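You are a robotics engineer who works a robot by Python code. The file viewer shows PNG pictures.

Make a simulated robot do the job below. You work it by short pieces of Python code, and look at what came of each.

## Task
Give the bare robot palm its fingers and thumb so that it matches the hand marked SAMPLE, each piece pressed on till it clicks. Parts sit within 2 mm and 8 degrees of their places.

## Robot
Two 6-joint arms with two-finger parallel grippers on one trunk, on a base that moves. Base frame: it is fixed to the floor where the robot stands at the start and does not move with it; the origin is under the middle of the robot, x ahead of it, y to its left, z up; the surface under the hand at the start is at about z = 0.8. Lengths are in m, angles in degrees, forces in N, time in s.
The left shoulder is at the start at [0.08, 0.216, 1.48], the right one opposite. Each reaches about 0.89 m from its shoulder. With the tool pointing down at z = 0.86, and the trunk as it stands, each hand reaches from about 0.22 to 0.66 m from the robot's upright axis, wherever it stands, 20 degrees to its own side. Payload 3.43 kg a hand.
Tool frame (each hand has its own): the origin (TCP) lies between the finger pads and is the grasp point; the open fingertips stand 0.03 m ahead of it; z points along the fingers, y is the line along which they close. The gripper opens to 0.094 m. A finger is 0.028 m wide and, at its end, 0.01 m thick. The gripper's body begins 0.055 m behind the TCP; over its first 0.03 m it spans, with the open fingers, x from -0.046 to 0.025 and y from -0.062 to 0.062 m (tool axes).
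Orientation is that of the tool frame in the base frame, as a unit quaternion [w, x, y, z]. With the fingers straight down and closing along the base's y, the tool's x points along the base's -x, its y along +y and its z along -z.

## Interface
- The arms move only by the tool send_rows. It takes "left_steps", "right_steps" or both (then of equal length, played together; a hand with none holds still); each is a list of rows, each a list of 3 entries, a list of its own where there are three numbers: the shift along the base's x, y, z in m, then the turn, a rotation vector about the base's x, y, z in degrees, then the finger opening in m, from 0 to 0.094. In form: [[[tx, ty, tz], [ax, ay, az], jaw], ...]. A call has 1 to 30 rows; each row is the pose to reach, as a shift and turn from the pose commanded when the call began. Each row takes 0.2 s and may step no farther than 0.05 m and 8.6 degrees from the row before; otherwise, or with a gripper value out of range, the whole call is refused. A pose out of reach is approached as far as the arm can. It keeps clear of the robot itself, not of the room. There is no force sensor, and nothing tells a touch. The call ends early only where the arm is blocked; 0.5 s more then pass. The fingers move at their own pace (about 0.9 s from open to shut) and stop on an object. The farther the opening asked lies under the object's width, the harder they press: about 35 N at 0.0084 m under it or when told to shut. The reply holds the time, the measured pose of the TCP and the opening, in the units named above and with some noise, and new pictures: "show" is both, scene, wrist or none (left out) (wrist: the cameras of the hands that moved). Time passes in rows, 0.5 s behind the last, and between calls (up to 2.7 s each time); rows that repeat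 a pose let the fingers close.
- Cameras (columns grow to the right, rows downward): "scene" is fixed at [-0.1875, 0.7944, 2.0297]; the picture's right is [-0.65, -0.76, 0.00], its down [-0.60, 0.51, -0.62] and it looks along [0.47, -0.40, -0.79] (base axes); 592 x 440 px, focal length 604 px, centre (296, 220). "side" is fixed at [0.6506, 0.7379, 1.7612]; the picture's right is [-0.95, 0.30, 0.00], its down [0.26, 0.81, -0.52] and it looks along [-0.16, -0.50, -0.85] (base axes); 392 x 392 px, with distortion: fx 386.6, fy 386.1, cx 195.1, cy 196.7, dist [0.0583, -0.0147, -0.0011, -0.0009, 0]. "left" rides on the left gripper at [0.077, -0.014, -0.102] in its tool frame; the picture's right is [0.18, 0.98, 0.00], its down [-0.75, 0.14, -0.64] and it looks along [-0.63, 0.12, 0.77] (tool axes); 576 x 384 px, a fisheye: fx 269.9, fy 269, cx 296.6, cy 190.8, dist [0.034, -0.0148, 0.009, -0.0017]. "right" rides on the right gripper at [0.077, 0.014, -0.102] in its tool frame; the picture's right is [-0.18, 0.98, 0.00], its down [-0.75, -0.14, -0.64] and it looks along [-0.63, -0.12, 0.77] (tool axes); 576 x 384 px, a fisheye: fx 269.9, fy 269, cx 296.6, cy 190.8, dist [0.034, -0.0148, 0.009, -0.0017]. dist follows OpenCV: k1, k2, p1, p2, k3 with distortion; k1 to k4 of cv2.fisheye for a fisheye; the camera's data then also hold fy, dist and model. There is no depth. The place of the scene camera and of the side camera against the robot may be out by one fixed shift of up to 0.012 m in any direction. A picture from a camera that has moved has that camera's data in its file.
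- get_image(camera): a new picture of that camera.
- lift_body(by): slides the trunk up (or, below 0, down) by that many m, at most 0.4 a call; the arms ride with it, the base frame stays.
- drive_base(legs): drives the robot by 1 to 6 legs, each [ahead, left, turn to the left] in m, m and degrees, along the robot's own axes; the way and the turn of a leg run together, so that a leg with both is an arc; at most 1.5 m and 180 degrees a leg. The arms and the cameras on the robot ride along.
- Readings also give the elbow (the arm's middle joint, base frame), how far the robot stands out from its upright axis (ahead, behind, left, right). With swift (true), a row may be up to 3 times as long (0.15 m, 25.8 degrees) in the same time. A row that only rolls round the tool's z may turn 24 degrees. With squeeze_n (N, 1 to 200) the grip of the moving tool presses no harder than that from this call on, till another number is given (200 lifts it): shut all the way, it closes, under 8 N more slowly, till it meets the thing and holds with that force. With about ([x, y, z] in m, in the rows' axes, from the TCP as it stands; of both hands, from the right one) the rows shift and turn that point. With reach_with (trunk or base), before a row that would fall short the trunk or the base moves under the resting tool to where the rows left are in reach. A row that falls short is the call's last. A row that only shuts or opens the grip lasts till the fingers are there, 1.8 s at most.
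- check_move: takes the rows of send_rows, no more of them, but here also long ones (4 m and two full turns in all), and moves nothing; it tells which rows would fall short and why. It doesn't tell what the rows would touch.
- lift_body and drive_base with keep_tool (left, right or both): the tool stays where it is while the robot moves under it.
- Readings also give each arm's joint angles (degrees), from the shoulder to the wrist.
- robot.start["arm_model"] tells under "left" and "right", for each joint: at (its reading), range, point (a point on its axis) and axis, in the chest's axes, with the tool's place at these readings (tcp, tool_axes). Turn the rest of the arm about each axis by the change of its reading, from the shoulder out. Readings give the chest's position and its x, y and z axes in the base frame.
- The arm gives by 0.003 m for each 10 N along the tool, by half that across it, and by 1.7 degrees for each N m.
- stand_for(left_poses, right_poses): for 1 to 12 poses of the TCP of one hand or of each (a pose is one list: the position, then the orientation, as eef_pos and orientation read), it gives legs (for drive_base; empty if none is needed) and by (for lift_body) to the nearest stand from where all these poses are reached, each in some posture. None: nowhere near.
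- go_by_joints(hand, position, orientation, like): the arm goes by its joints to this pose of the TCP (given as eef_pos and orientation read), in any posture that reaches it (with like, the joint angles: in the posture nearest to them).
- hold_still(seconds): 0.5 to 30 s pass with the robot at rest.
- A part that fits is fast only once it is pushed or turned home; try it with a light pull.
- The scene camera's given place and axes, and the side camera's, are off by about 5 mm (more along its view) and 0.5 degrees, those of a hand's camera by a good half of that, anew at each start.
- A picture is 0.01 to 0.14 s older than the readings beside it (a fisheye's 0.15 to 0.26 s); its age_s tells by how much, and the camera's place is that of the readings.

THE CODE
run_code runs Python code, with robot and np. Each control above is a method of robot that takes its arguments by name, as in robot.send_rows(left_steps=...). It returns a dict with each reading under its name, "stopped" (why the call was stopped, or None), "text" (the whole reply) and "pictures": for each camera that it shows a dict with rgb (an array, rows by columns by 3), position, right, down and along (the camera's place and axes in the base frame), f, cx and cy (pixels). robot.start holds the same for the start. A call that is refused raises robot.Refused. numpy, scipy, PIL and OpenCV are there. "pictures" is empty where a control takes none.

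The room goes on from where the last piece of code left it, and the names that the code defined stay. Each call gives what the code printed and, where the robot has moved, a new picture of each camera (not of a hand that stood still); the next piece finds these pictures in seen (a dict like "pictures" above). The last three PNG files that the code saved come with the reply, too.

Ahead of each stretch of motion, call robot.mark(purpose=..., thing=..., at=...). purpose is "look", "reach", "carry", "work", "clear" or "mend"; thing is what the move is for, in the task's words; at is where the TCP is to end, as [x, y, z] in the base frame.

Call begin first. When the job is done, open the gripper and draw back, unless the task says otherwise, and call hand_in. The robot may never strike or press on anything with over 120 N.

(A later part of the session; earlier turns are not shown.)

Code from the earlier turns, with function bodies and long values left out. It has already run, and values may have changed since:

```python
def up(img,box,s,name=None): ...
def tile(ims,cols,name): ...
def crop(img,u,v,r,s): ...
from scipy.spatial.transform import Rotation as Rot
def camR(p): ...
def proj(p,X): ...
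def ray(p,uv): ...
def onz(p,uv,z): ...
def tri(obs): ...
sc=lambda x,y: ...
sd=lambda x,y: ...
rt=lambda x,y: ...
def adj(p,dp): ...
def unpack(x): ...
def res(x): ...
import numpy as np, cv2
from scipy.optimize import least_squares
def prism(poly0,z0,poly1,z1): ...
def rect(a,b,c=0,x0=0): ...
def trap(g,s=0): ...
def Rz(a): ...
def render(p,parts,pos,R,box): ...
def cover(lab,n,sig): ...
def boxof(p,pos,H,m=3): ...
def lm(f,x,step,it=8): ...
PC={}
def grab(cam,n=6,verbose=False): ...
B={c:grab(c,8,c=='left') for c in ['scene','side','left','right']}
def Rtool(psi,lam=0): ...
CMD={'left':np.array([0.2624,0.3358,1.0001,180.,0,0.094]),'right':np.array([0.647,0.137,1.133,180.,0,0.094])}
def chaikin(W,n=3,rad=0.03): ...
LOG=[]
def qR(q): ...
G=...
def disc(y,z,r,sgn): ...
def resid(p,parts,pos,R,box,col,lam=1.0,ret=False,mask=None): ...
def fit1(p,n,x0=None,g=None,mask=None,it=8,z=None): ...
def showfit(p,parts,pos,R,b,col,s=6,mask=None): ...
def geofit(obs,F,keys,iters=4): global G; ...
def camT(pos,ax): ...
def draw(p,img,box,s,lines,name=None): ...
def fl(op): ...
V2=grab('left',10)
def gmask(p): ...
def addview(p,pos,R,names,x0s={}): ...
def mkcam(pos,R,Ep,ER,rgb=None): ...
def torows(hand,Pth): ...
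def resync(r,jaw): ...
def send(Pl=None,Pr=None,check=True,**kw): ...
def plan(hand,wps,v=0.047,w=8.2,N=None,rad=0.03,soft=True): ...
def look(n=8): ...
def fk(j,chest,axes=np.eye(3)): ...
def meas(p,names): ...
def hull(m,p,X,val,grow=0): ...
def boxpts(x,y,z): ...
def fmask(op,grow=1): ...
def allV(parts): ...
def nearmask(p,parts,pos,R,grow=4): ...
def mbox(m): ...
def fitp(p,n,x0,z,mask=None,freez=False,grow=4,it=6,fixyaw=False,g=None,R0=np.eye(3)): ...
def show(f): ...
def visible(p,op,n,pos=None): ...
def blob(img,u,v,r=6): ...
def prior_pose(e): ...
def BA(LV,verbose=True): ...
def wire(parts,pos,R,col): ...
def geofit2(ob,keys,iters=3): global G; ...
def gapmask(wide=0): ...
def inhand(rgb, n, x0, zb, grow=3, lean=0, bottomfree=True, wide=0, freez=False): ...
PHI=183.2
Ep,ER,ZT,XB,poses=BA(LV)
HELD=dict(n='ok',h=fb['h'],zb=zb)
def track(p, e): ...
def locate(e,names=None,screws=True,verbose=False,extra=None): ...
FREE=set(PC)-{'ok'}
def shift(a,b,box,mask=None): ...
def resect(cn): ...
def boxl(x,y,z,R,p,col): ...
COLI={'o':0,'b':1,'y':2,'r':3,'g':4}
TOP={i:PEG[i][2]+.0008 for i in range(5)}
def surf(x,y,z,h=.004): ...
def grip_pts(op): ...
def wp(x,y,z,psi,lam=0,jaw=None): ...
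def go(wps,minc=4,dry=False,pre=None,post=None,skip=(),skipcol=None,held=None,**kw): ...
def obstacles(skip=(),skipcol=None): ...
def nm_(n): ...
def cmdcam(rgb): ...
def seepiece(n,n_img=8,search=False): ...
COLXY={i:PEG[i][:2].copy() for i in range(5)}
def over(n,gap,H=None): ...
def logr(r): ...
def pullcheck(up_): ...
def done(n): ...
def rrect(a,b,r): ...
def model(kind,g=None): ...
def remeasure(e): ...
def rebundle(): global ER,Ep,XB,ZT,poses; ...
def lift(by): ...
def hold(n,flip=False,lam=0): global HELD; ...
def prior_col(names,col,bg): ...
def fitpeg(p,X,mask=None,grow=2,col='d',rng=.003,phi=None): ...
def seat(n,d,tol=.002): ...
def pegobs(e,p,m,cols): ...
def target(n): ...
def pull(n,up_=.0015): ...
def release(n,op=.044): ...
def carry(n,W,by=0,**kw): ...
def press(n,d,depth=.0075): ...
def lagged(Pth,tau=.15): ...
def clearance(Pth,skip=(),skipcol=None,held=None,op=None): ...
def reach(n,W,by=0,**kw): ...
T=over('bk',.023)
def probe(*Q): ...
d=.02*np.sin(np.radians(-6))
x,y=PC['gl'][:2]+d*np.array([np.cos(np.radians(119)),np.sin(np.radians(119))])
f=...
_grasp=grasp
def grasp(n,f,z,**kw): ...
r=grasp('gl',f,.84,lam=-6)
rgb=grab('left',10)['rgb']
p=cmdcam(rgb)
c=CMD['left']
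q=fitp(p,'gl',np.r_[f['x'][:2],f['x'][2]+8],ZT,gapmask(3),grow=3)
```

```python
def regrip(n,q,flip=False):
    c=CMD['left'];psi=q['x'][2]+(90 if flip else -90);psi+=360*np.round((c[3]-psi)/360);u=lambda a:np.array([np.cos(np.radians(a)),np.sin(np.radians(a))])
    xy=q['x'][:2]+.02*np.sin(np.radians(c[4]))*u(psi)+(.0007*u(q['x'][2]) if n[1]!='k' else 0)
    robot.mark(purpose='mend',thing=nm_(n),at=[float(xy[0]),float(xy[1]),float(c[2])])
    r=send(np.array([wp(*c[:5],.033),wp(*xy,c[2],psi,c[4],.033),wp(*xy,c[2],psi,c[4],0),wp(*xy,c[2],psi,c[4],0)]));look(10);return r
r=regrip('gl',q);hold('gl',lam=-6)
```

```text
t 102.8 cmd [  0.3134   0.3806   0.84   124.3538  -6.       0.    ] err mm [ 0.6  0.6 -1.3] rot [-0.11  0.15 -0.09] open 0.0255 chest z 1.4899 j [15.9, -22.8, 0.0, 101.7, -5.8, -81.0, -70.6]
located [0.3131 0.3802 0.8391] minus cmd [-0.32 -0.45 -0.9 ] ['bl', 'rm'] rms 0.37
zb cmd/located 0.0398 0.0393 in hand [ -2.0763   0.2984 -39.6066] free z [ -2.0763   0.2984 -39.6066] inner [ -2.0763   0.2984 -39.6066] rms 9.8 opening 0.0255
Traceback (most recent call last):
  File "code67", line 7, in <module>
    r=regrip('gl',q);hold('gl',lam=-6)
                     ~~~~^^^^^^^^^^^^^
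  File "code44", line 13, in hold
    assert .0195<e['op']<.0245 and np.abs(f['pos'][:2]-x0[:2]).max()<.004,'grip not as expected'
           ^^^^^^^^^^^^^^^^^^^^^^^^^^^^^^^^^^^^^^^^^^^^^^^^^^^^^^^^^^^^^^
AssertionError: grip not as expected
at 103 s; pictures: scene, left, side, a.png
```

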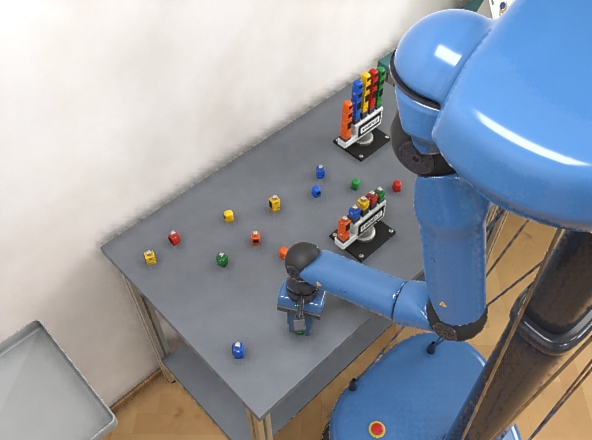

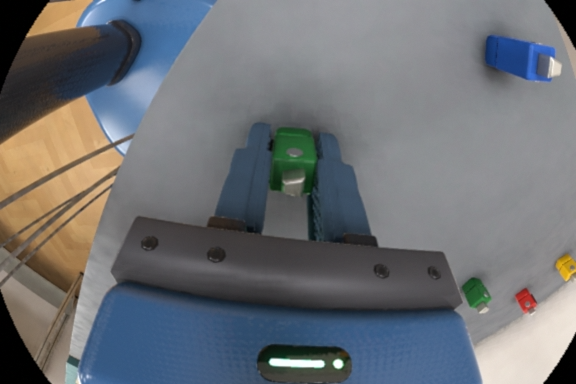

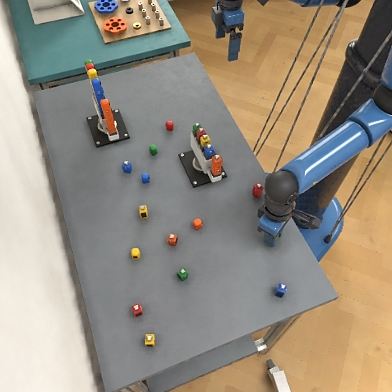

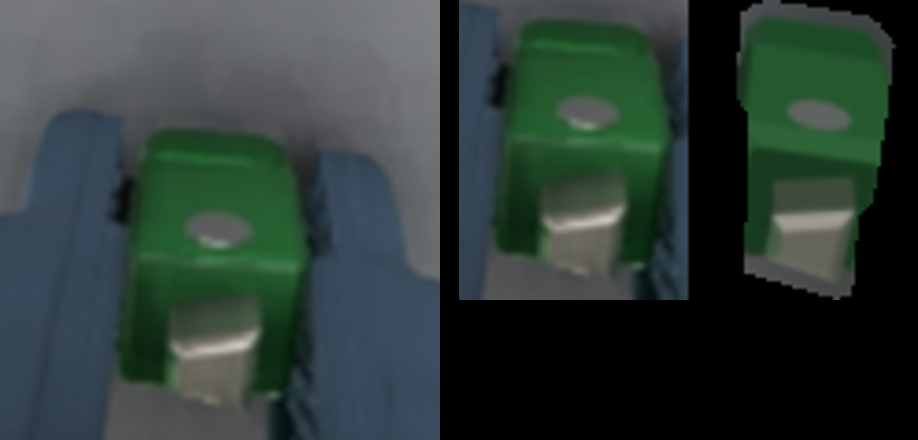

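```python
cT=camT(Ep,ER)
def grid(op):
    L_=[]
    for sg in(-1,1):
        for x,col in((.014,(255,255,0)),(-.014,(0,255,255))):
            L_.append(([[x,sg*op/2,z] for z in np.linspace(.03,-.05,9)],col))
            for z in(.02,.01,0,-.01,-.02): L_.append(([[x,sg*op/2,z],[x,sg*(op/2+.002),z]],(255,0,0)))
    return L_
gam=lambda im:(255*(im/255.)**.65).astype(np.uint8)
a=gam(LOG[-1]['img']['rgb']);b=gam(V2['rgb']);c_=gam(B['left']['rgb'])
tile([up(a,(245,115,345,245),7),draw(cT,a,(245,115,345,245),7,grid(.0255))],2,'a.png')
tile([draw(cT,b,(195,110,275,240),7,grid(.0458)),draw(cT,b,(310,120,390,250),7,grid(.0458))],2,'b.png')
tile([up(c_,(130,105,230,235),7),up(c_,(350,130,450,260),7)],2,'c.png')
```

```text
at 103 s; pictures: a.png, b.png, c.png
```

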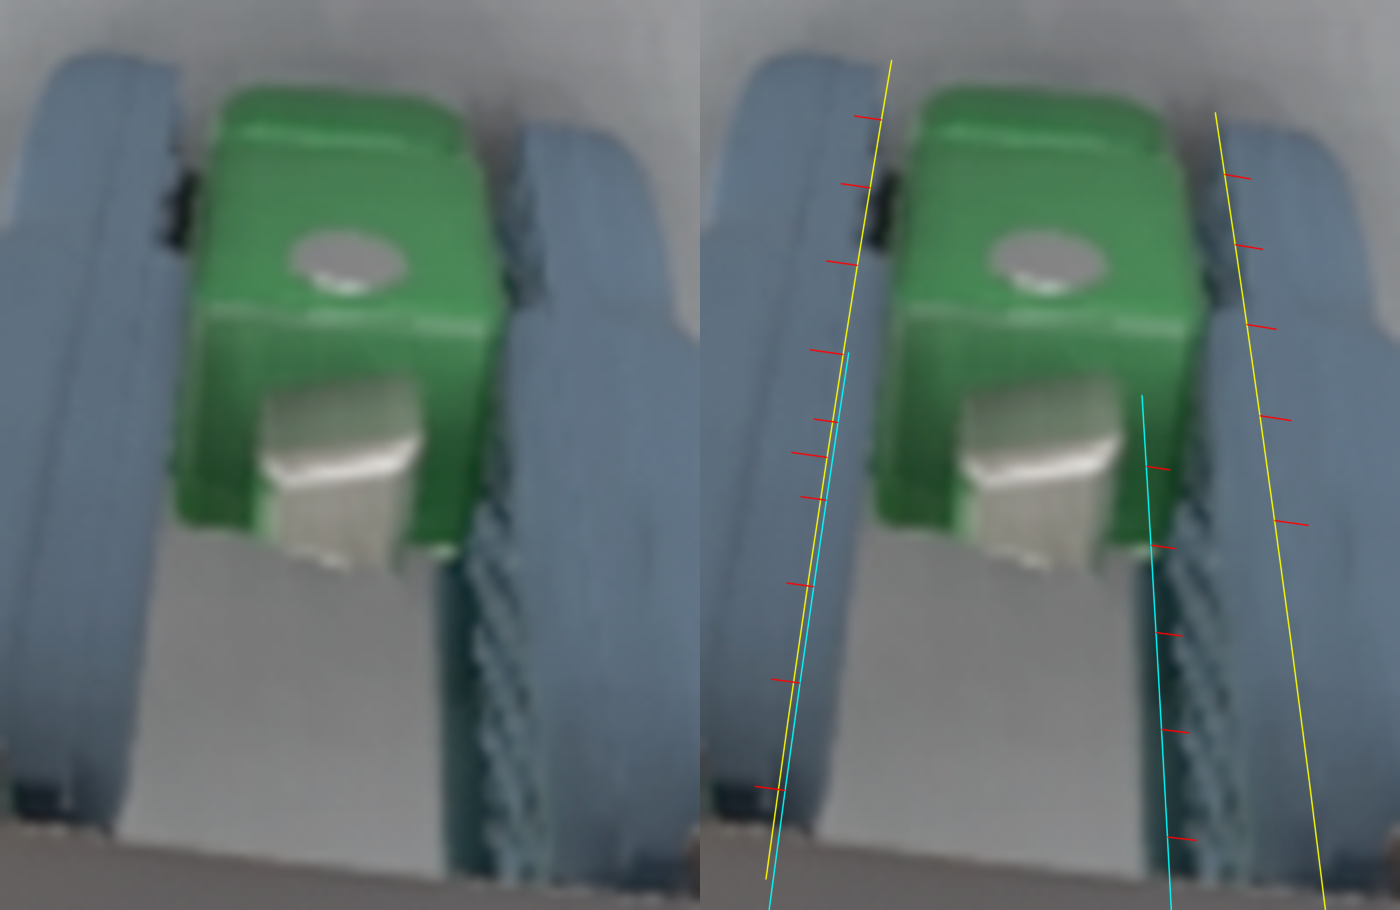

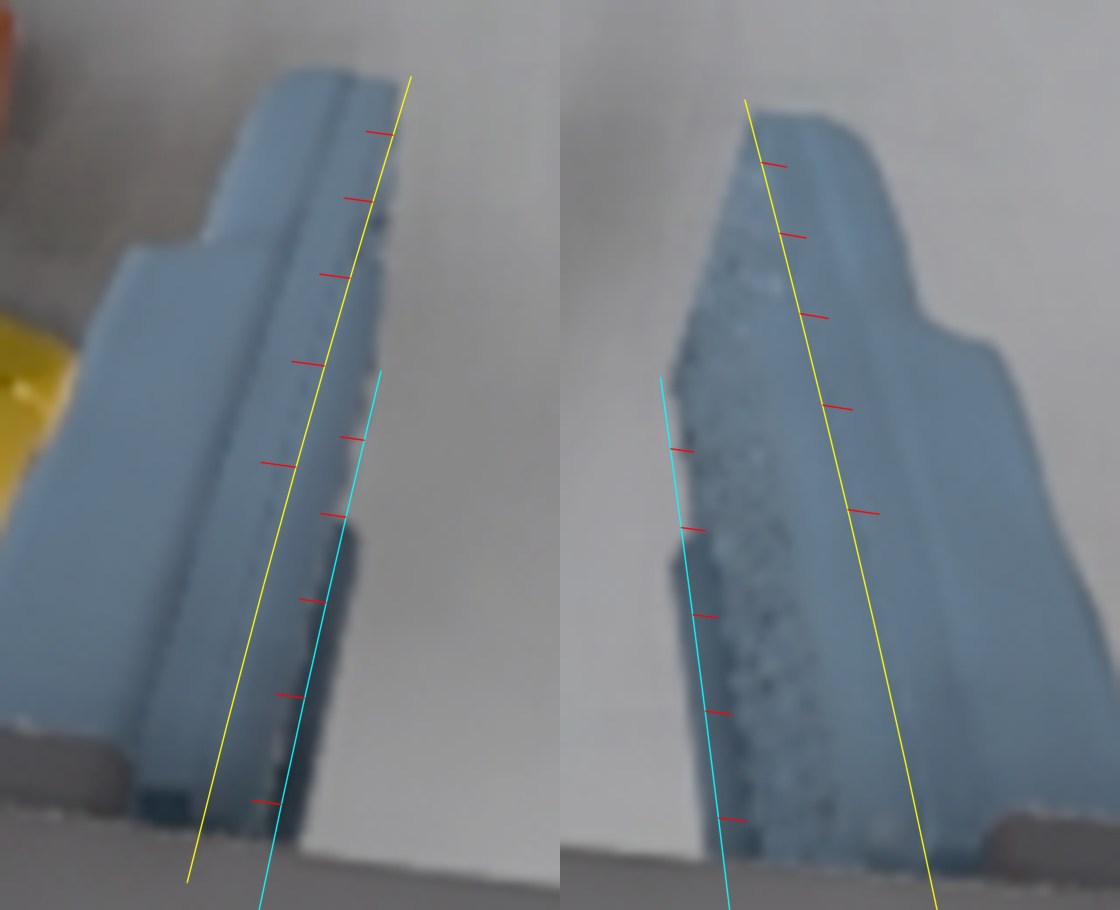

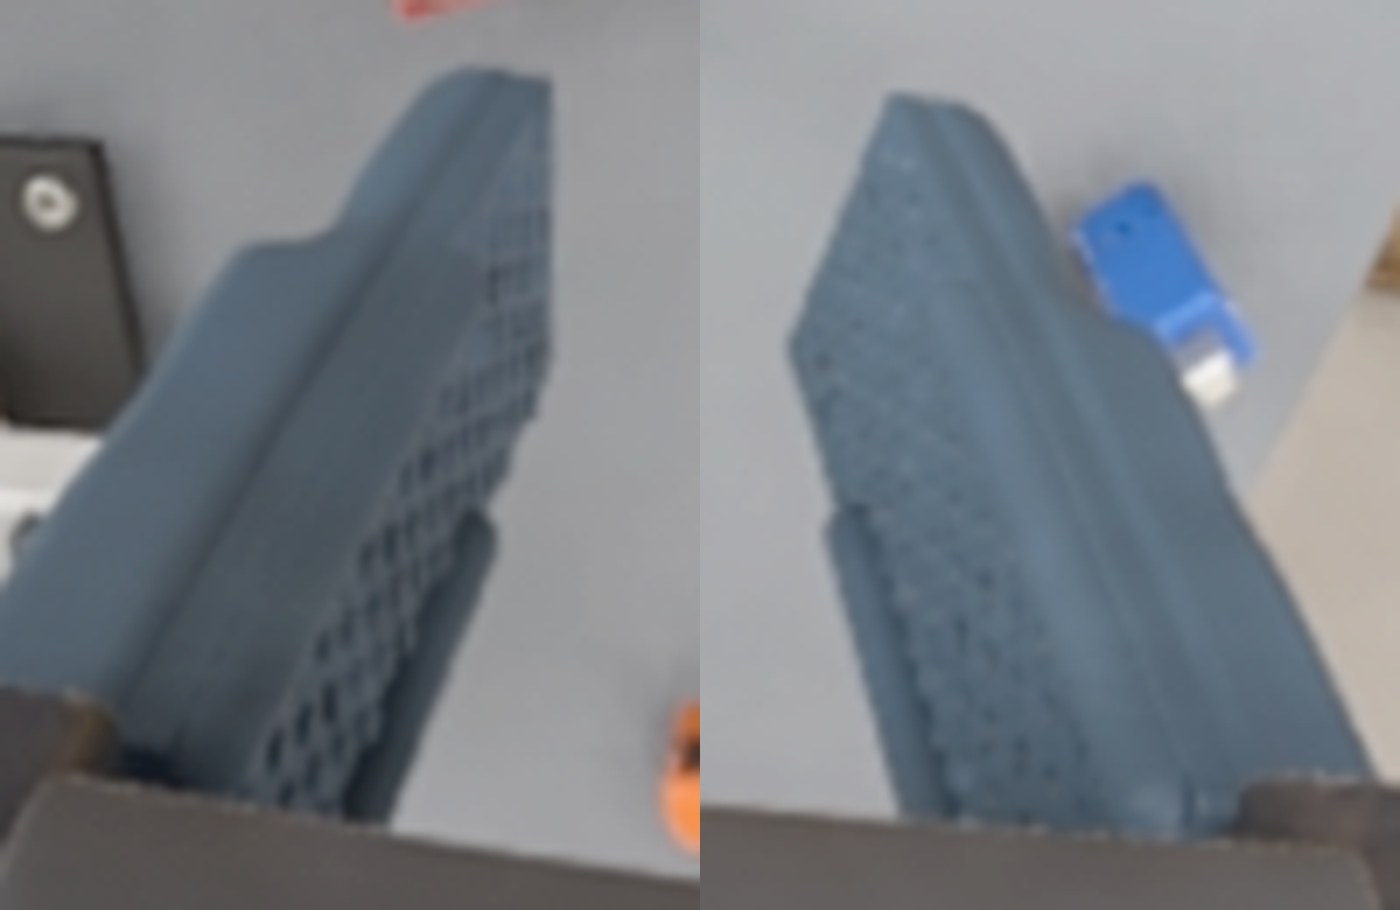

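```python
rgb=LOG[-1]['img']['rgb'];p=cmdcam(rgb);q=fitp(p,'gl',np.r_[q['x'][:2],219],ZT,gapmask(3),grow=3);print(q['x'])
lam=-5;u=lambda a:np.array([np.cos(np.radians(a)),np.sin(np.radians(a))]);psi=q['x'][2]-90
xy=q['x'][:2]+.02*np.sin(np.radians(lam))*u(psi)+.0007*u(q['x'][2])
t=probe(wp(*xy,.852,psi,lam),wp(*xy,.90,psi,lam),wp(.345,.1,.99,93.2,lam),wp(.37,.045,1.005,93.2,lam),wp(.4167,.0425,1.012,93.2,lam));print(t)
if t.startswith('every'):
    c=CMD['left'];robot.mark(purpose='mend',thing=nm_('gl'),at=[float(xy[0]),float(xy[1]),.852])
    r=send(np.array([wp(*c[:5],.035),wp(*xy,.848,psi,lam,.035),wp(*xy,.852,psi,lam,.035),wp(*xy,.852,psi,lam,0)]));look(10);hold('gl',lam=lam)
```

```text
[  0.3132   0.3826 219.4564]
every row is in reach
t 105.2 cmd [  0.3137   0.3808   0.852  129.4564  -5.       0.    ] err mm [ 0.3 -0.   0.6] rot [-0.35  0.24 -0.05] open 0.0227 chest z 1.4899 j [17.3, -23.2, 0.0, 104.3, -4.4, -83.4, -67.2]
located [0.3132 0.3803 0.8516] minus cmd [-0.57 -0.56 -0.41] ['bl', 'rm', 'ym'] rms 0.46
zb cmd/located 0.0518 0.0517 in hand [ -2.1225   0.9606 -51.7489] free z [ -2.9854   0.7899 -50.1287] inner [ -2.091    0.9736 -51.7489] rms 8.9 opening 0.0227
at 105 s; pictures: scene, left, side, a.png
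```

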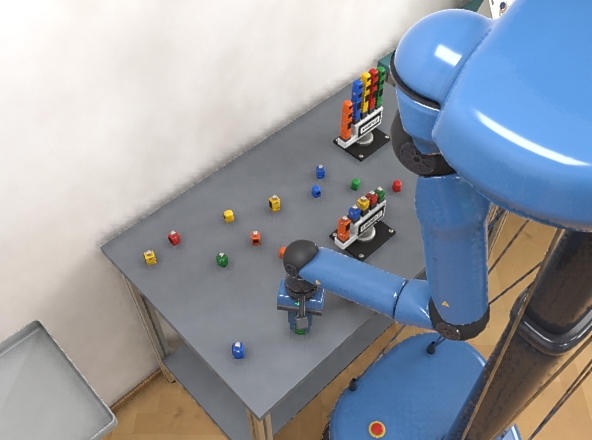

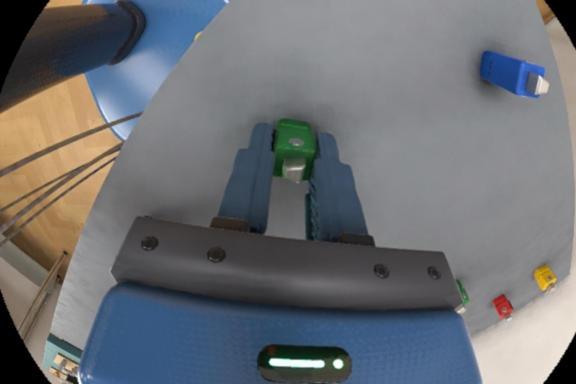

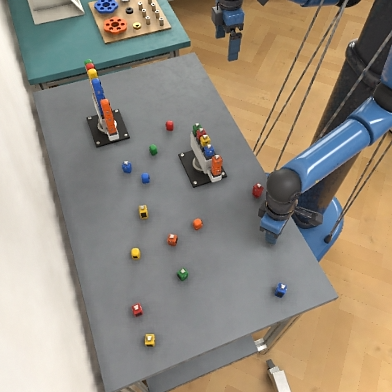

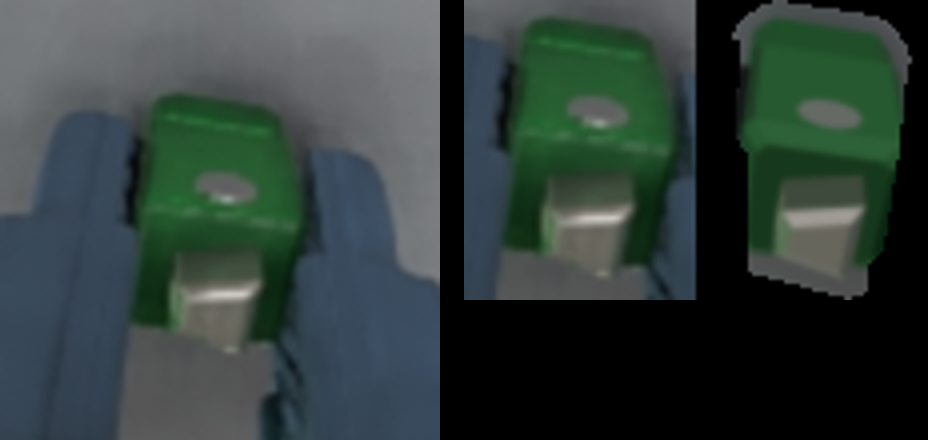

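```python
T=over('gl',.017);c=CMD['left']
out=carry('gl',[wp(c[0]+.006,c[1]-.012,.905,126,-5),wp(.345,.20,.975,102,-5),wp(.355,.05,1.002,93.2,-5),T],rad=.04)
```

```text
rows 14 clearance {'peg3': 8.6, 'col3': 12.5, 'peg4': 13.9, 'col4': 22.1}
t 108.2 cmd [ 0.4158  0.0422  1.0112 93.2    -5.      0.    ] err mm [ 1.8 -0.2  1.2] rot [-0.07  0.59 -0.09] open 0.0227 chest z 1.4899 j [-45.0, 9.0, 0.0, 102.0, -3.3, -115.0, -43.1]
slip in hand mm [-0.19  0.02]
located [0.417  0.0417 1.0124] minus cmd [ 1.24 -0.42  1.12] ['bm', 'bt', 'yl', 'gt'] rms 0.43
needed shift mm {'body': array([-1.  ,  0.98]), 'map': array([-0.81,  0.53])}
by neighbours {2: array([-0.88,  0.45]), 3: array([-0.84,  0.57])}
at 108 s; pictures: scene, left, side, b.png
```

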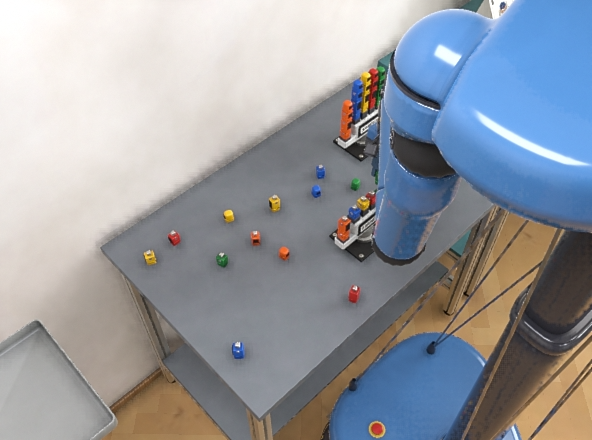

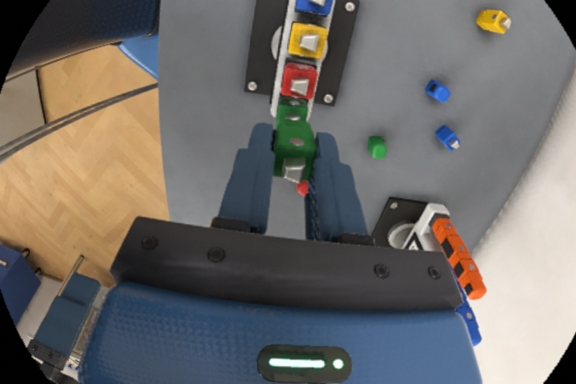

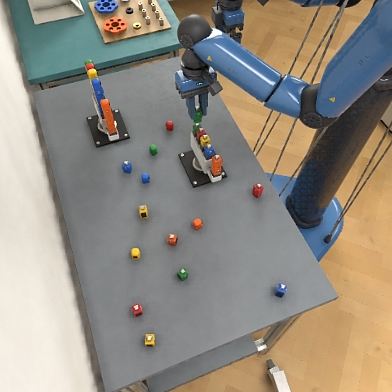

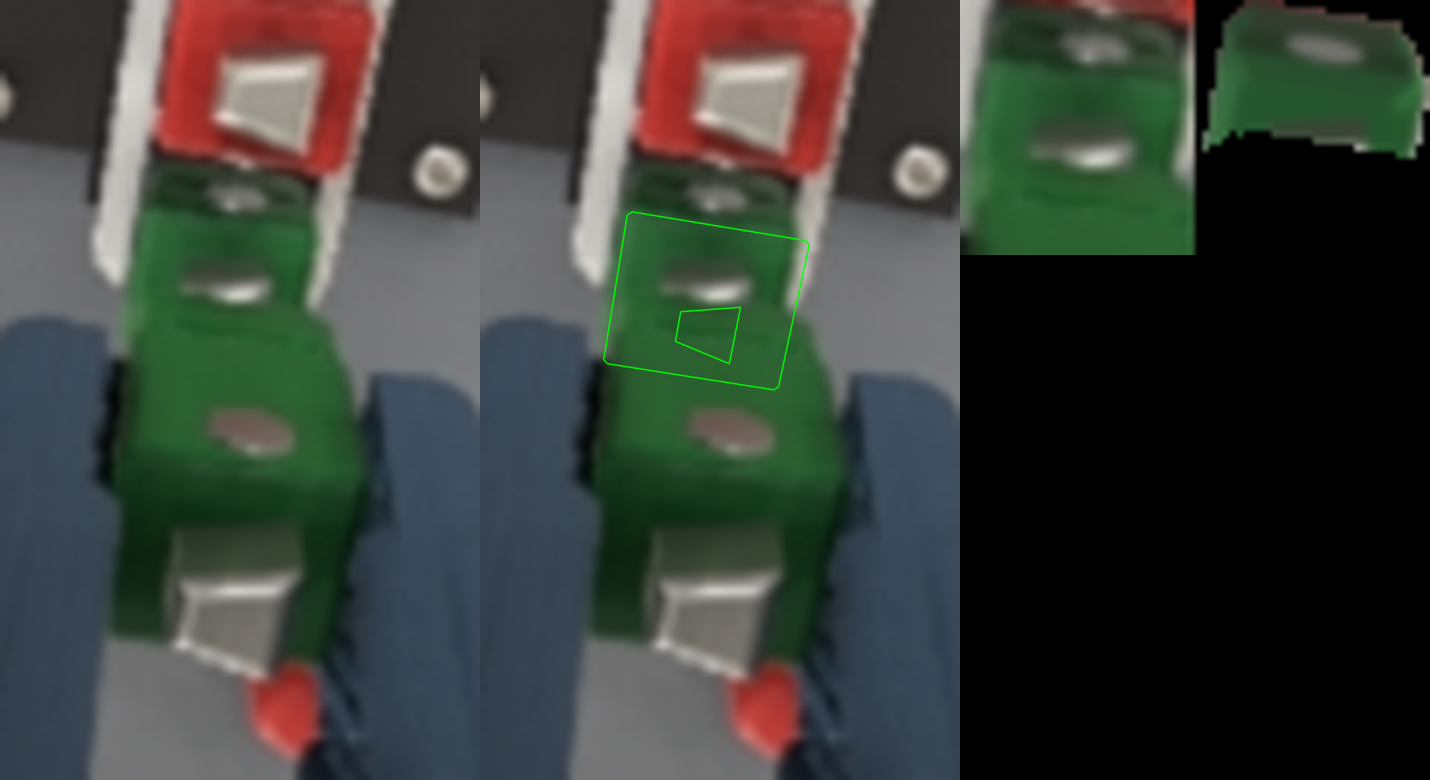

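```python
def lower(n,d,dz):
    c=CMD['left'];q=wp(c[0]+d[0]/1000,c[1]+d[1]/1000,c[2]-dz,c[3],c[4],0)
    r=send(np.array([q,q,q]));return target(n)
out=lower('gl',(-.5,.4),.010)
```

```text
t 108.8 cmd [ 0.4153  0.0426  1.0012 93.2    -5.      0.    ] err mm [ 0.4 -0.9 -0.8] rot [-0.07  0.59 -0.09] open 0.0227 chest z 1.4899 j [-45.0, 8.4, 0.0, 100.8, -3.2, -113.1, -42.9]
slip in hand mm [-0.22  0.09]
located [0.4162 0.0429 1.0007] minus cmd [ 0.91  0.3  -0.56] ['bm', 'bt', 'yl', 'gt'] rms 0.35
needed shift mm {'body': array([ 0.38, -0.54]), 'map': array([ 0.01, -0.61])}
by neighbours {2: array([ 0.24, -0.72]), 3: array([ 0.31, -0.83])}
at 109 s; pictures: scene, left, side, b.png
```

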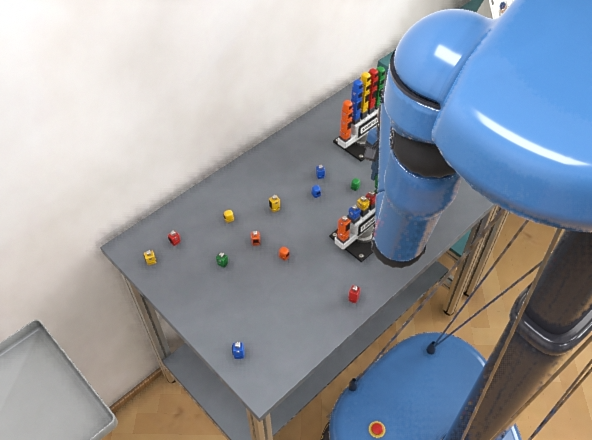

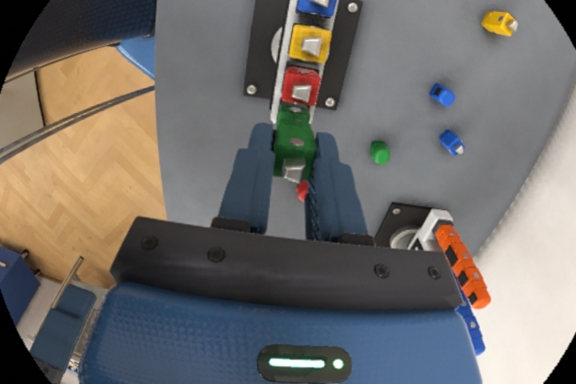

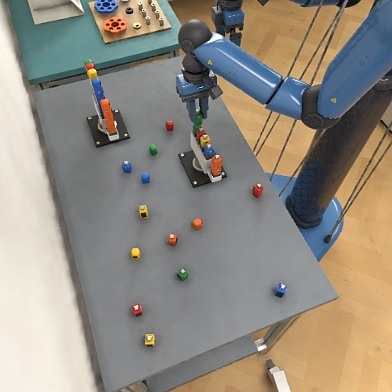

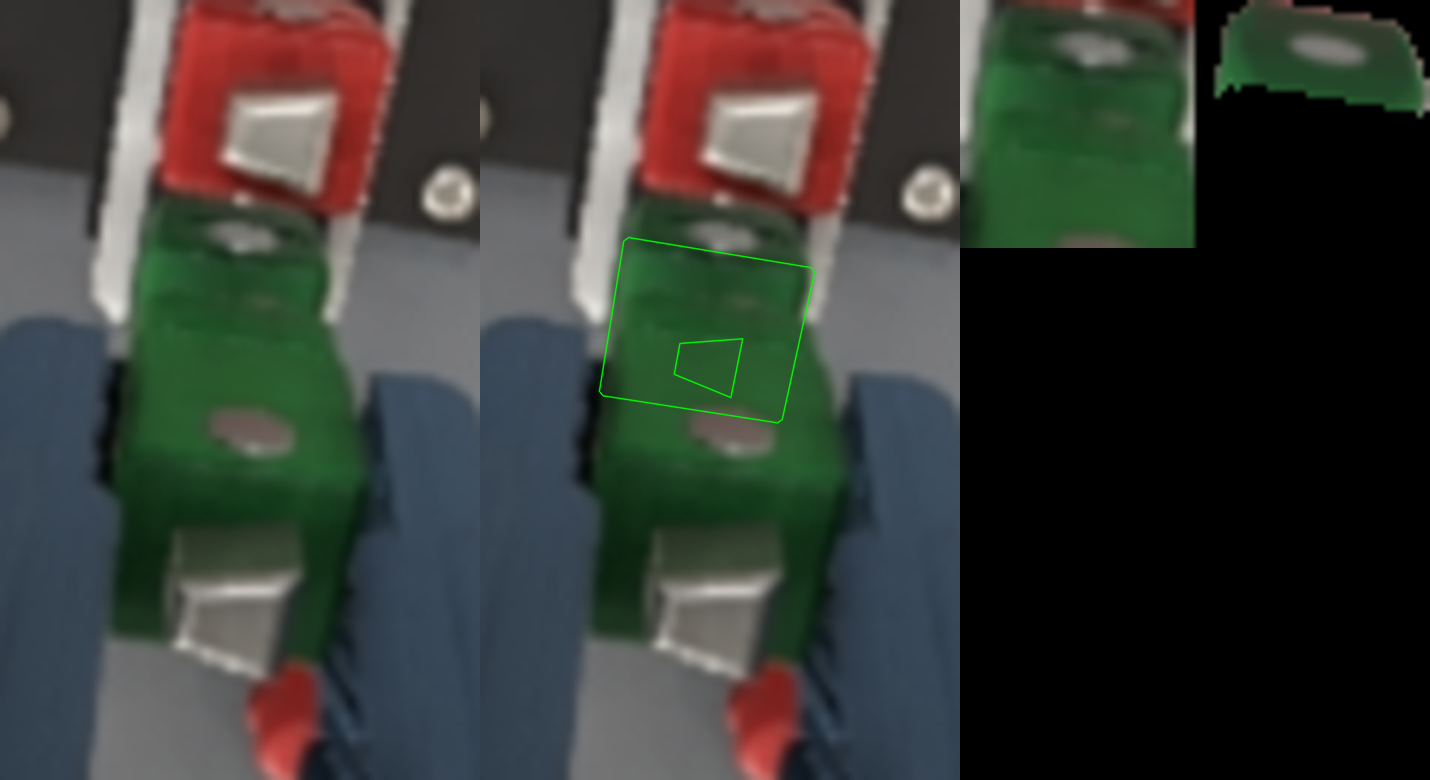

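```python
seat('gl',(.25,-.65))
```

```text
clearance {'col3': 8.2, 'peg3': 10.6, 'col2': 33.7, 'peg2': 38.5}
t 110.1 cmd [ 0.4155  0.0422  0.9777 93.2    -5.      0.    ] err mm [ 0.9 -0.1  8. ] rot [-0.05 -0.22  0.04] open 0.0227 chest z 1.4898 j [-45.2, 7.8, 0.0, 98.6, -3.6, -109.9, -42.6]
located [0.4151 0.0421 0.9849] minus cmd [-0.43 -0.1   7.14] ['bm', 'bt', 'yl', 'gt'] rms 0.54
slip in hand [-0.21  0.08] underside at [0.4162 0.0442 0.9331] expected z 0.9329 force ~ 25.7
t 111.1 cmd [ 0.4156  0.0418  0.9869 93.2    -5.      0.    ] err mm [ 1.2  0.3 -1.1] rot [-0.06  0.1   0.05] open 0.0227 chest z 1.4886 j [-45.2, 7.7, 0.0, 99.0, -3.4, -110.3, -42.7]
located [0.4162 0.0419 0.986 ] minus cmd [ 0.64  0.05 -0.94] ['bm', 'bt', 'yl', 'gt'] rms 0.36
hand rose mm 1.12 of 1.5  picture shift below/held [0.01 0.01] [0.03 0.  ]
fk rise 0.3 reading rise 0.1
at 111 s; pictures: scene, left, side, a.png
```

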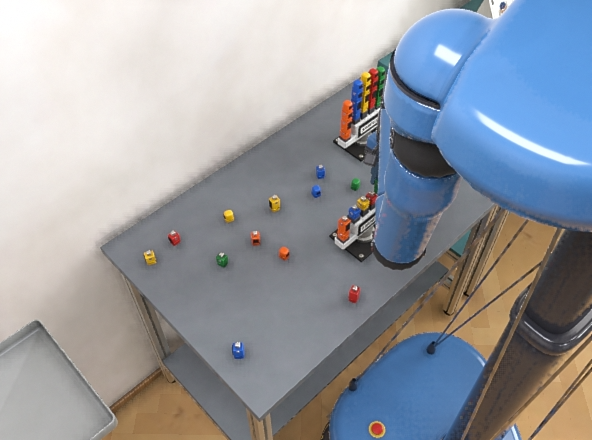

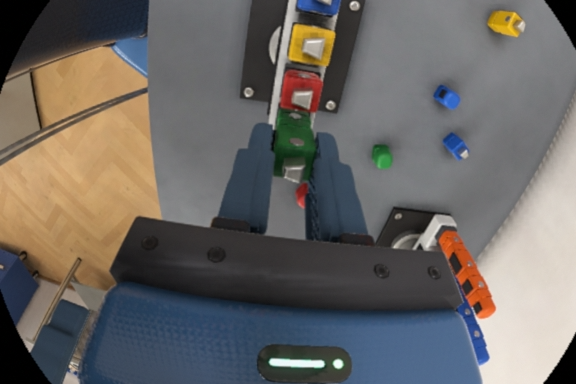

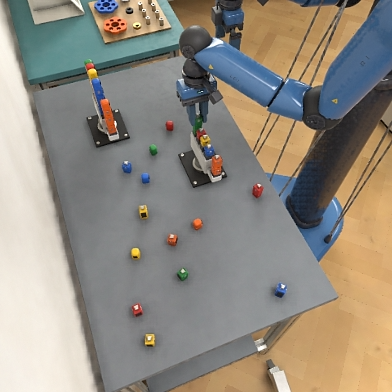

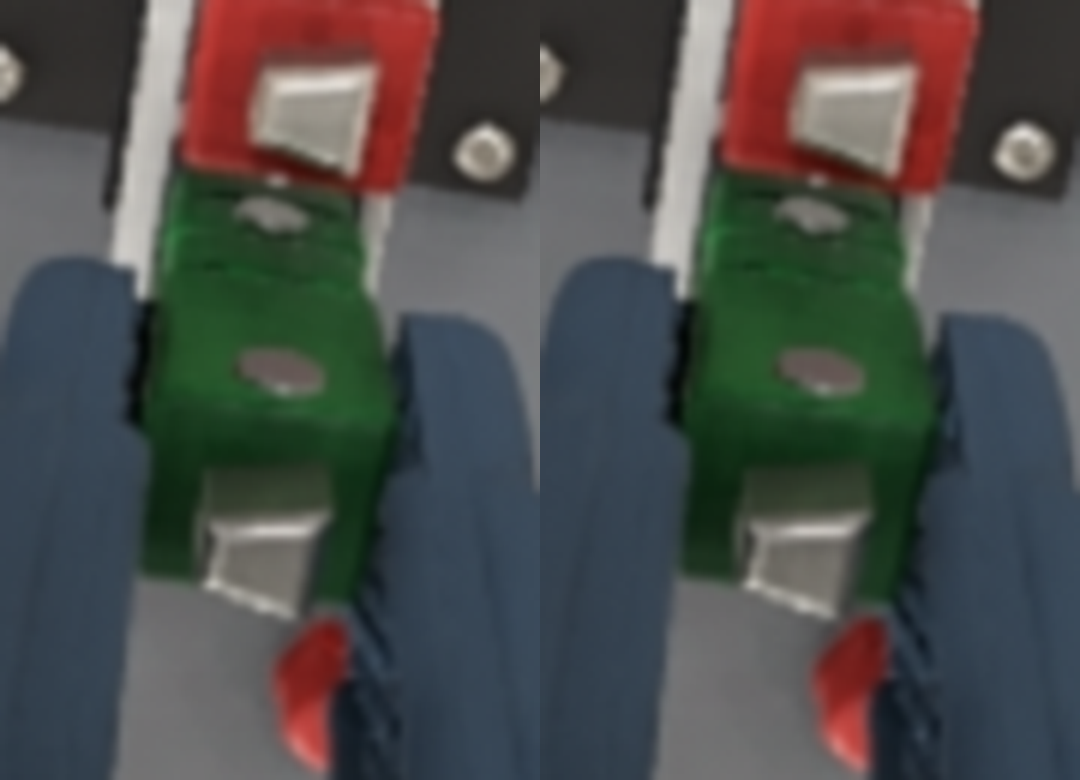

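```python
XB['S3']=XB['S2']+XB['S1']-XB['S0']
def occluders(p,but=None):
    m=np.zeros((384,576),np.uint8)
    for k in range(5):
        if k==but:continue
        X=boxpts([-.0125,.0125],[-.010,.010],[.87,TOP[k]])@Rz(np.radians(PHI)).T+np.r_[COLXY[k],0]
        if ((X-p['position'])@camR(p).T)[:,2].min()>0.01: hull(m,p,X,1,1)
    X=boxpts([-.018,.018],[-.062,.105],[.85,.908])@Rz(np.radians(PHI-180)).T+np.r_[(COLXY[1]+COLXY[4])/2,0]
    if ((X-p['position'])@camR(p).T)[:,2].min()>0.01: hull(m,p,X,1,1)
    return m
def locate(e,verbose=False):
    pos,R=prior_pose(e);p=mkcam(pos,R,Ep,ER,e['img']['rgb']);fm=fmask(e['op']);ms={};Xs={};oc=occluders(p)
    for n in FREE:
        if visible(p,e['op'],n) and (nearmask(p,model(n[1]),np.r_[PC[n][:2],ZT],Rz(np.radians(PC[n][2])),2)*oc).sum()==0:
            f=fitp(p,n,PC[n],ZT,fm,it=3);ms[n]=proj(p,f['pos']+[0,0,G['H'+n[1]]])[0];Xs[n]=np.r_[PC[n][:2],ZT+G['H'+n[1]]]
    for n in('S0','S1','S2','S3'):
        uv=proj(p,XB[n])[0];u,v=int(uv[0]),int(uv[1])
        if 10<u<566 and 10<v<374 and (fm*(1-oc))[v-5:v+6,u-5:u+6].all() and np.linalg.norm(XB[n]-p['position'])<.4:
            b=blob(p['rgb'],*uv,7)
            if np.linalg.norm(b-uv)<4: ms[n]=b;Xs[n]=XB[n]
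    c=e['cmd'];i=COLI[HELD['n'][0]]
    if e['op']<.03 and np.linalg.norm(c[:2]-COLXY[i])<.02:
        H=HELD;m=gapmask(0 if H['n'][1]=='k' else 1);hull(m,p,allV(model(H['n'][1]))@Rz(np.radians(PHI)).T+pos+R@H['h'],0,2)
        for k,d in pegobs(e,p,m,[k for k in range(5) if k!=i]).items():
            X=np.r_[COLXY[k],TOP[k]];ms['Q%d'%k]=proj(p,X+np.r_[d/1000,0])[0];Xs['Q%d'%k]=X
    e['ms']=ms;ns=list(ms)
    def res(d):
        c=mkcam(pos+d[:3],Rot.from_rotvec(d[3:]).as_matrix()@R,Ep,ER)
        return np.r_[d[:3]/.001,d[3:]/np.radians(.15),((proj(c,[Xs[n] for n in ns])-[ms[n] for n in ns])/np.array([.4 if n[0]=='Q' else .25 for n in ns])[:,None]).ravel() if ns else []]
    s=least_squares(res,np.zeros(6),loss='soft_l1',x_scale=.001);e['P']=(pos+s.x[:3],Rot.from_rotvec(s.x[3:]).as_matrix()@R)
    if verbose:print('located',e['P'][0],'minus cmd',np.round((e['P'][0]-e['cmd'][:3])*1000,2),ns,'rms',round(float(np.sqrt(np.mean(s.fun**2))),2))
    return e['P']
for e in LOG[-3:]:locate(e,True)
pos,R=HELD['press']['P'];HELD['seat']=pos+R@HELD['h'];HELD['off']=LOG[-3]['P'][0][2]-LOG[-3]['cmd'][2]
done('gl');release('gl');c=CMD['left']
f=reach('rl',[wp(c[0]-.002,c[1]+.04,1.003,93.2,-2),wp(.385,.115,1.003,100,0),wp(.32,.20,.96,160,0),wp(*PC['rl'][:2],.897,203,0)],rad=.02)
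```

```text
located [0.4159 0.0428 1.0003] minus cmd [ 0.63  0.28 -0.89] ['gt', 'bm', 'bt', 'yl', 'S2', 'Q2', 'Q3'] rms 0.4
located [0.4158 0.0425 0.9856] minus cmd [0.23 0.32 7.87] ['gt', 'bm', 'bt', 'yl', 'S2', 'Q2', 'Q3'] rms 0.59
located [0.4159 0.0426 0.9858] minus cmd [ 0.29  0.73 -1.14] ['gt', 'bm', 'bt', 'yl', 'S2', 'Q2', 'Q3'] rms 0.53
column 4 top 0.9834 [('gk', False, array([0.4166, 0.0443])), ('gl', False, array([0.4167, 0.0445]))]
t 112.1 cmd [ 0.4156  0.0419  0.986  93.2    -5.      0.044 ] err mm [ 0.8  0.7 -0.3] rot [0.03 0.02 0.05] open 0.044 chest z 1.4887 j [-45.2, 7.7, 0.0, 98.9, -3.5, -110.3, -42.7]
rows 18 clearance {'col4': 6.3, 'peg0': 10.4, 'peg2': 11.5, 'peg1': 12.2}
t 116.0 cmd [  0.2949   0.2335   0.897  203.       0.       0.044 ] err mm [-0.6 -1.2  0.7] rot [-0.11 -0.02 -0.16] open 0.044 chest z 1.4887 j [-25.2, -28.3, 0.0, 115.9, 0.1, -87.4, 48.2]
rl seen at [  0.2938   0.234  293.6035] map [  0.2949   0.2335 292.7693] rms 7.4
at 116 s; pictures: scene, left, side, a.png
```

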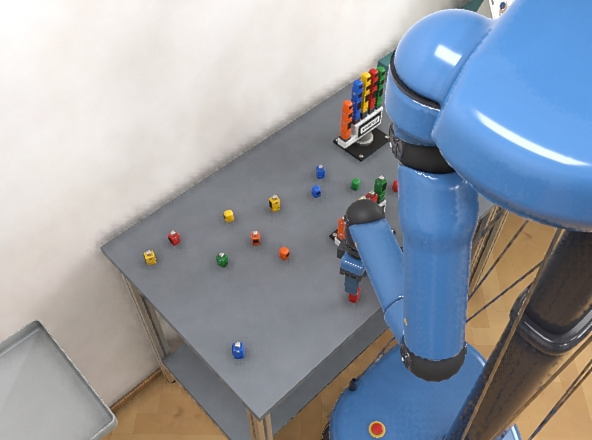

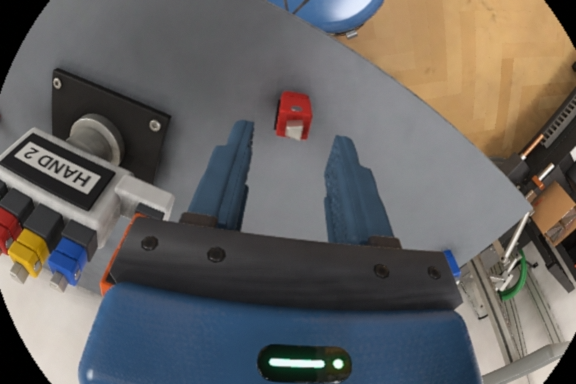

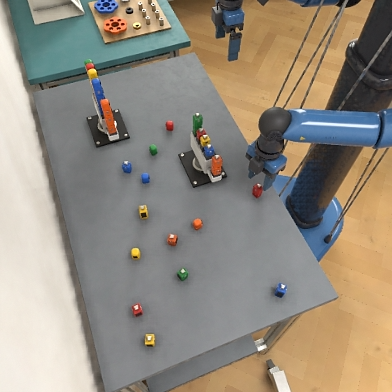

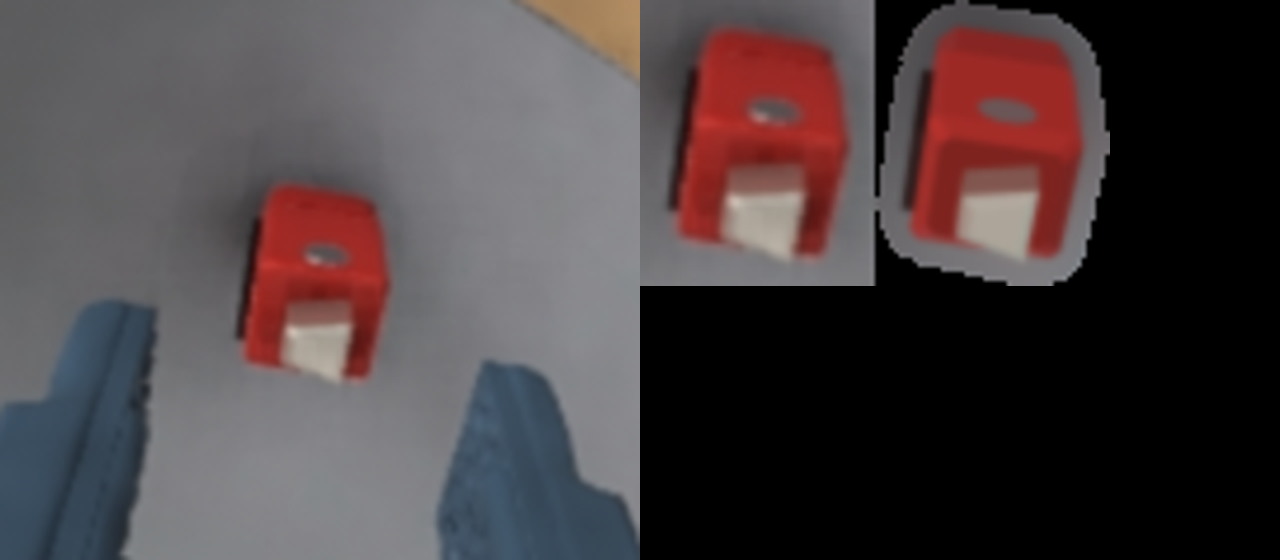

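```python
r=grasp('rl',f,.8505);assert not r['stopped'];hold('rl')
T=over('rl',.021);c=CMD['left']
out=carry('rl',[wp(c[0]+.004,c[1]-.004,.92,192),wp(.345,.15,1.012,125),wp(.395,.098,1.026,93.2),T],by=.018,rad=.03)
```

```text
rows 5 clearance {'col0': 40.2, 'peg0': 48.5, 'palm': 66.9, 'col1': 75.6}
t 118.1 cmd [  0.2941   0.2334   0.8505 203.6035   0.       0.    ] err mm [0.6 0.7 0.4] rot [-0.11 -0.02 -0.29] open 0.0228 chest z 1.4887 j [-25.3, -26.7, 0.0, 106.3, 0.1, -79.5, 48.8]
located [0.2938 0.2329 0.8506] minus cmd [-0.29 -0.49  0.12] ['S0'] rms 0.29
zb cmd/located 0.0503 0.0508 in hand [  0.4489   0.9899 -50.4115] free z [  0.4489   0.9899 -50.4115] inner [  0.4489   0.9899 -50.4115] rms 9.8 opening 0.0228
t 119.1 lift 0.018 err [ 1.1 -0.1  0.2] chest 1.5083 [-0.839, 0.001]
rows 18 clearance {'col4': 9.2, 'peg4': 13.7, 'peg2': 16.6, 'peg3': 21.0}
t 123.1 cmd [ 0.4139  0.0739  1.0239 93.2     0.      0.    ] err mm [ 0.2 -1.4  0. ] rot [-0.08 -0.08  0.2 ] open 0.0228 chest z 1.5083 j [-40.2, 2.8, 0.0, 108.5, -0.1, -111.2, -46.4]
slip in hand mm [ 0.15 -0.04]
located [0.4134 0.074  1.0233] minus cmd [-0.53  0.1  -0.53] ['gt', 'bm', 'bt', 'yl', 'S1', 'S2', 'Q1', 'Q2'] rms 0.32
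needed shift mm {'body': array([ 0.63, -0.45]), 'peg': array([ 0.55, -0.67]), 'map': array([ 0.39, -0.09])}
by neighbours {1: array([ 0.53, -0.03]), 2: array([ 0.45, -0.36])}
at 123 s; pictures: scene, right, left, side, a.png, b.png
```

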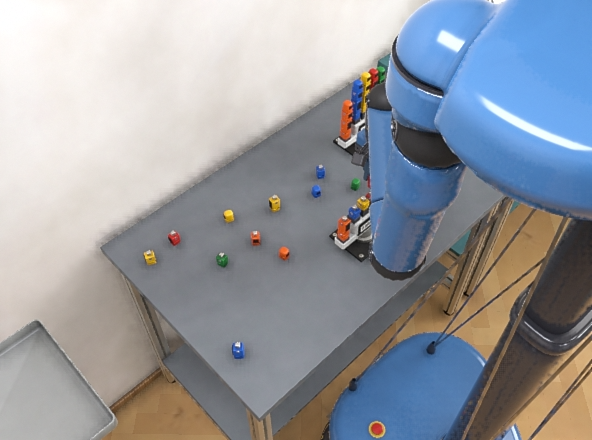

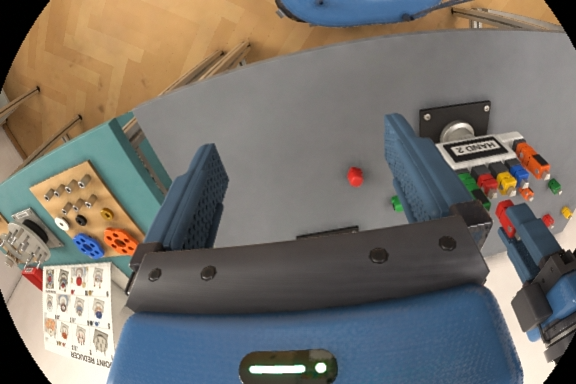

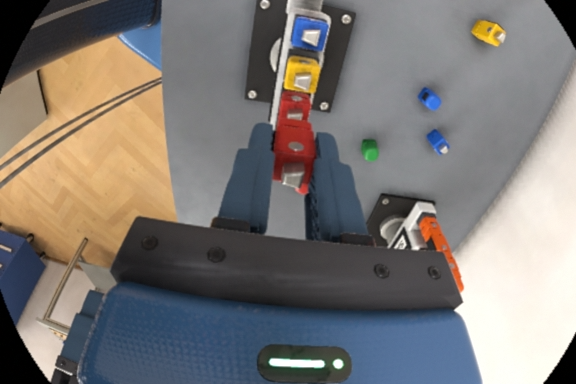

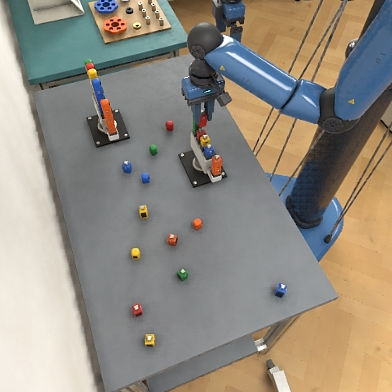

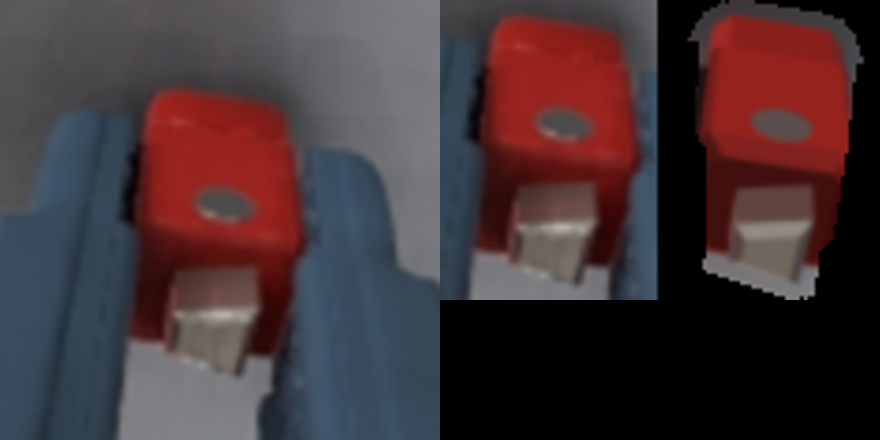

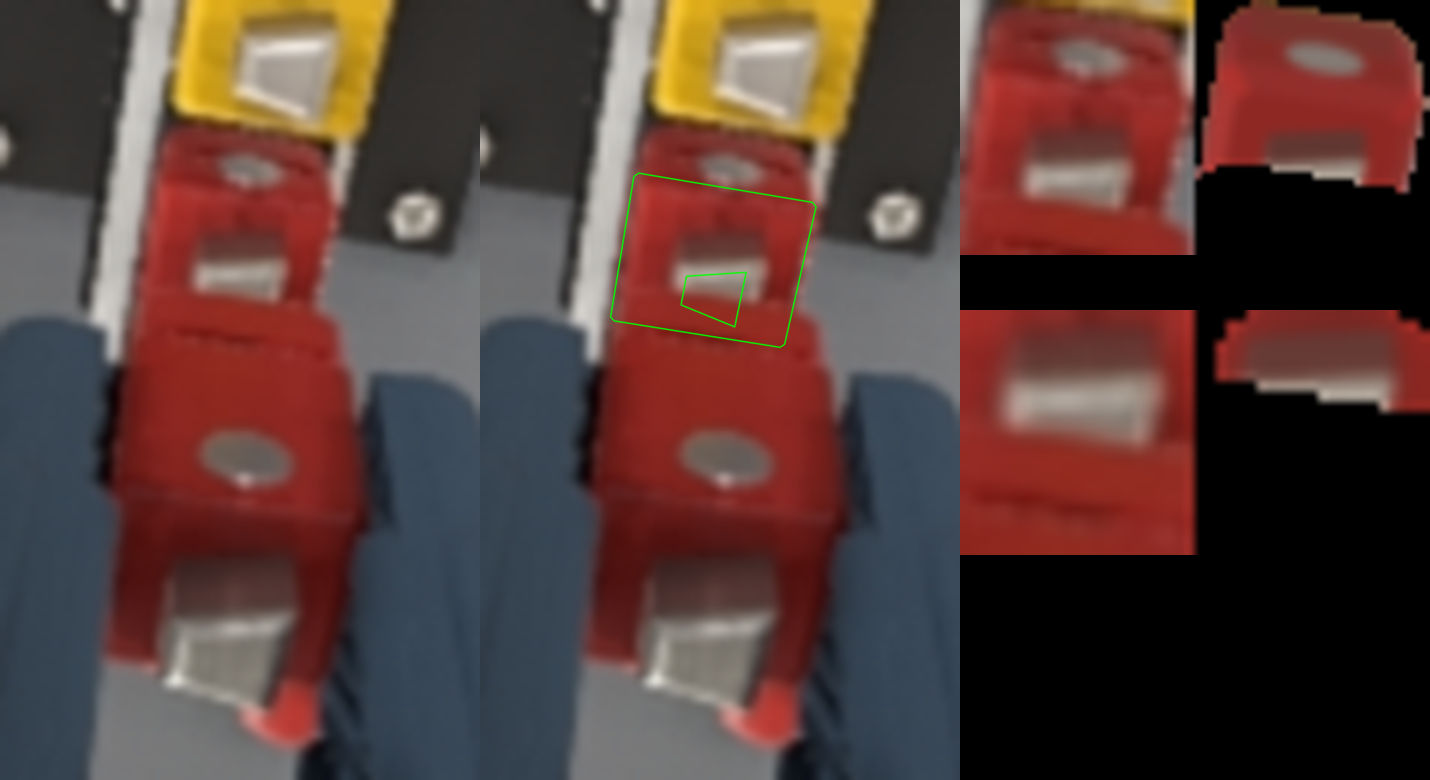

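```python
seat('rl',(.5,-.3))
```

```text
clearance {'col4': 5.3, 'col2': 10.6, 'peg2': 10.8, 'peg4': 11.2}
t 124.5 cmd [ 0.4144  0.0736  0.9863 93.2     0.      0.    ] err mm [0.3 0.2 7.8] rot [ 0.17 -0.16  0.2 ] open 0.0228 chest z 1.5081 j [-40.2, 2.1, 0.0, 103.8, -0.2, -105.9, -46.5]
located [0.4138 0.074  0.9935] minus cmd [-0.6   0.44  7.23] ['gt', 'bm', 'bt', 'yl', 'S1', 'S2', 'Q1', 'Q2', 'Q4'] rms 0.46
slip in hand [0.25 0.06] underside at [0.4151 0.0736 0.9431] expected z 0.9429 force ~ 25.9
t 125.5 cmd [ 0.4144  0.0736  0.9956 93.2     0.      0.    ] err mm [ 0.6  0.3 -1.5] rot [0.08 0.08 0.2 ] open 0.0228 chest z 1.5092 j [-40.1, 1.9, 0.0, 104.2, 0.0, -106.2, -46.5]
located [0.4139 0.0741 0.9937] minus cmd [-0.5   0.51 -1.92] ['gt', 'bm', 'bt', 'yl', 'S1', 'S2', 'Q1', 'Q2', 'Q4'] rms 0.5
hand rose mm 0.11 of 1.5  picture shift below/held [0.01 0.01] [0.01 0.01]
fk rise 2.0 reading rise 0.0
at 126 s; pictures: scene, left, side, a.png
```

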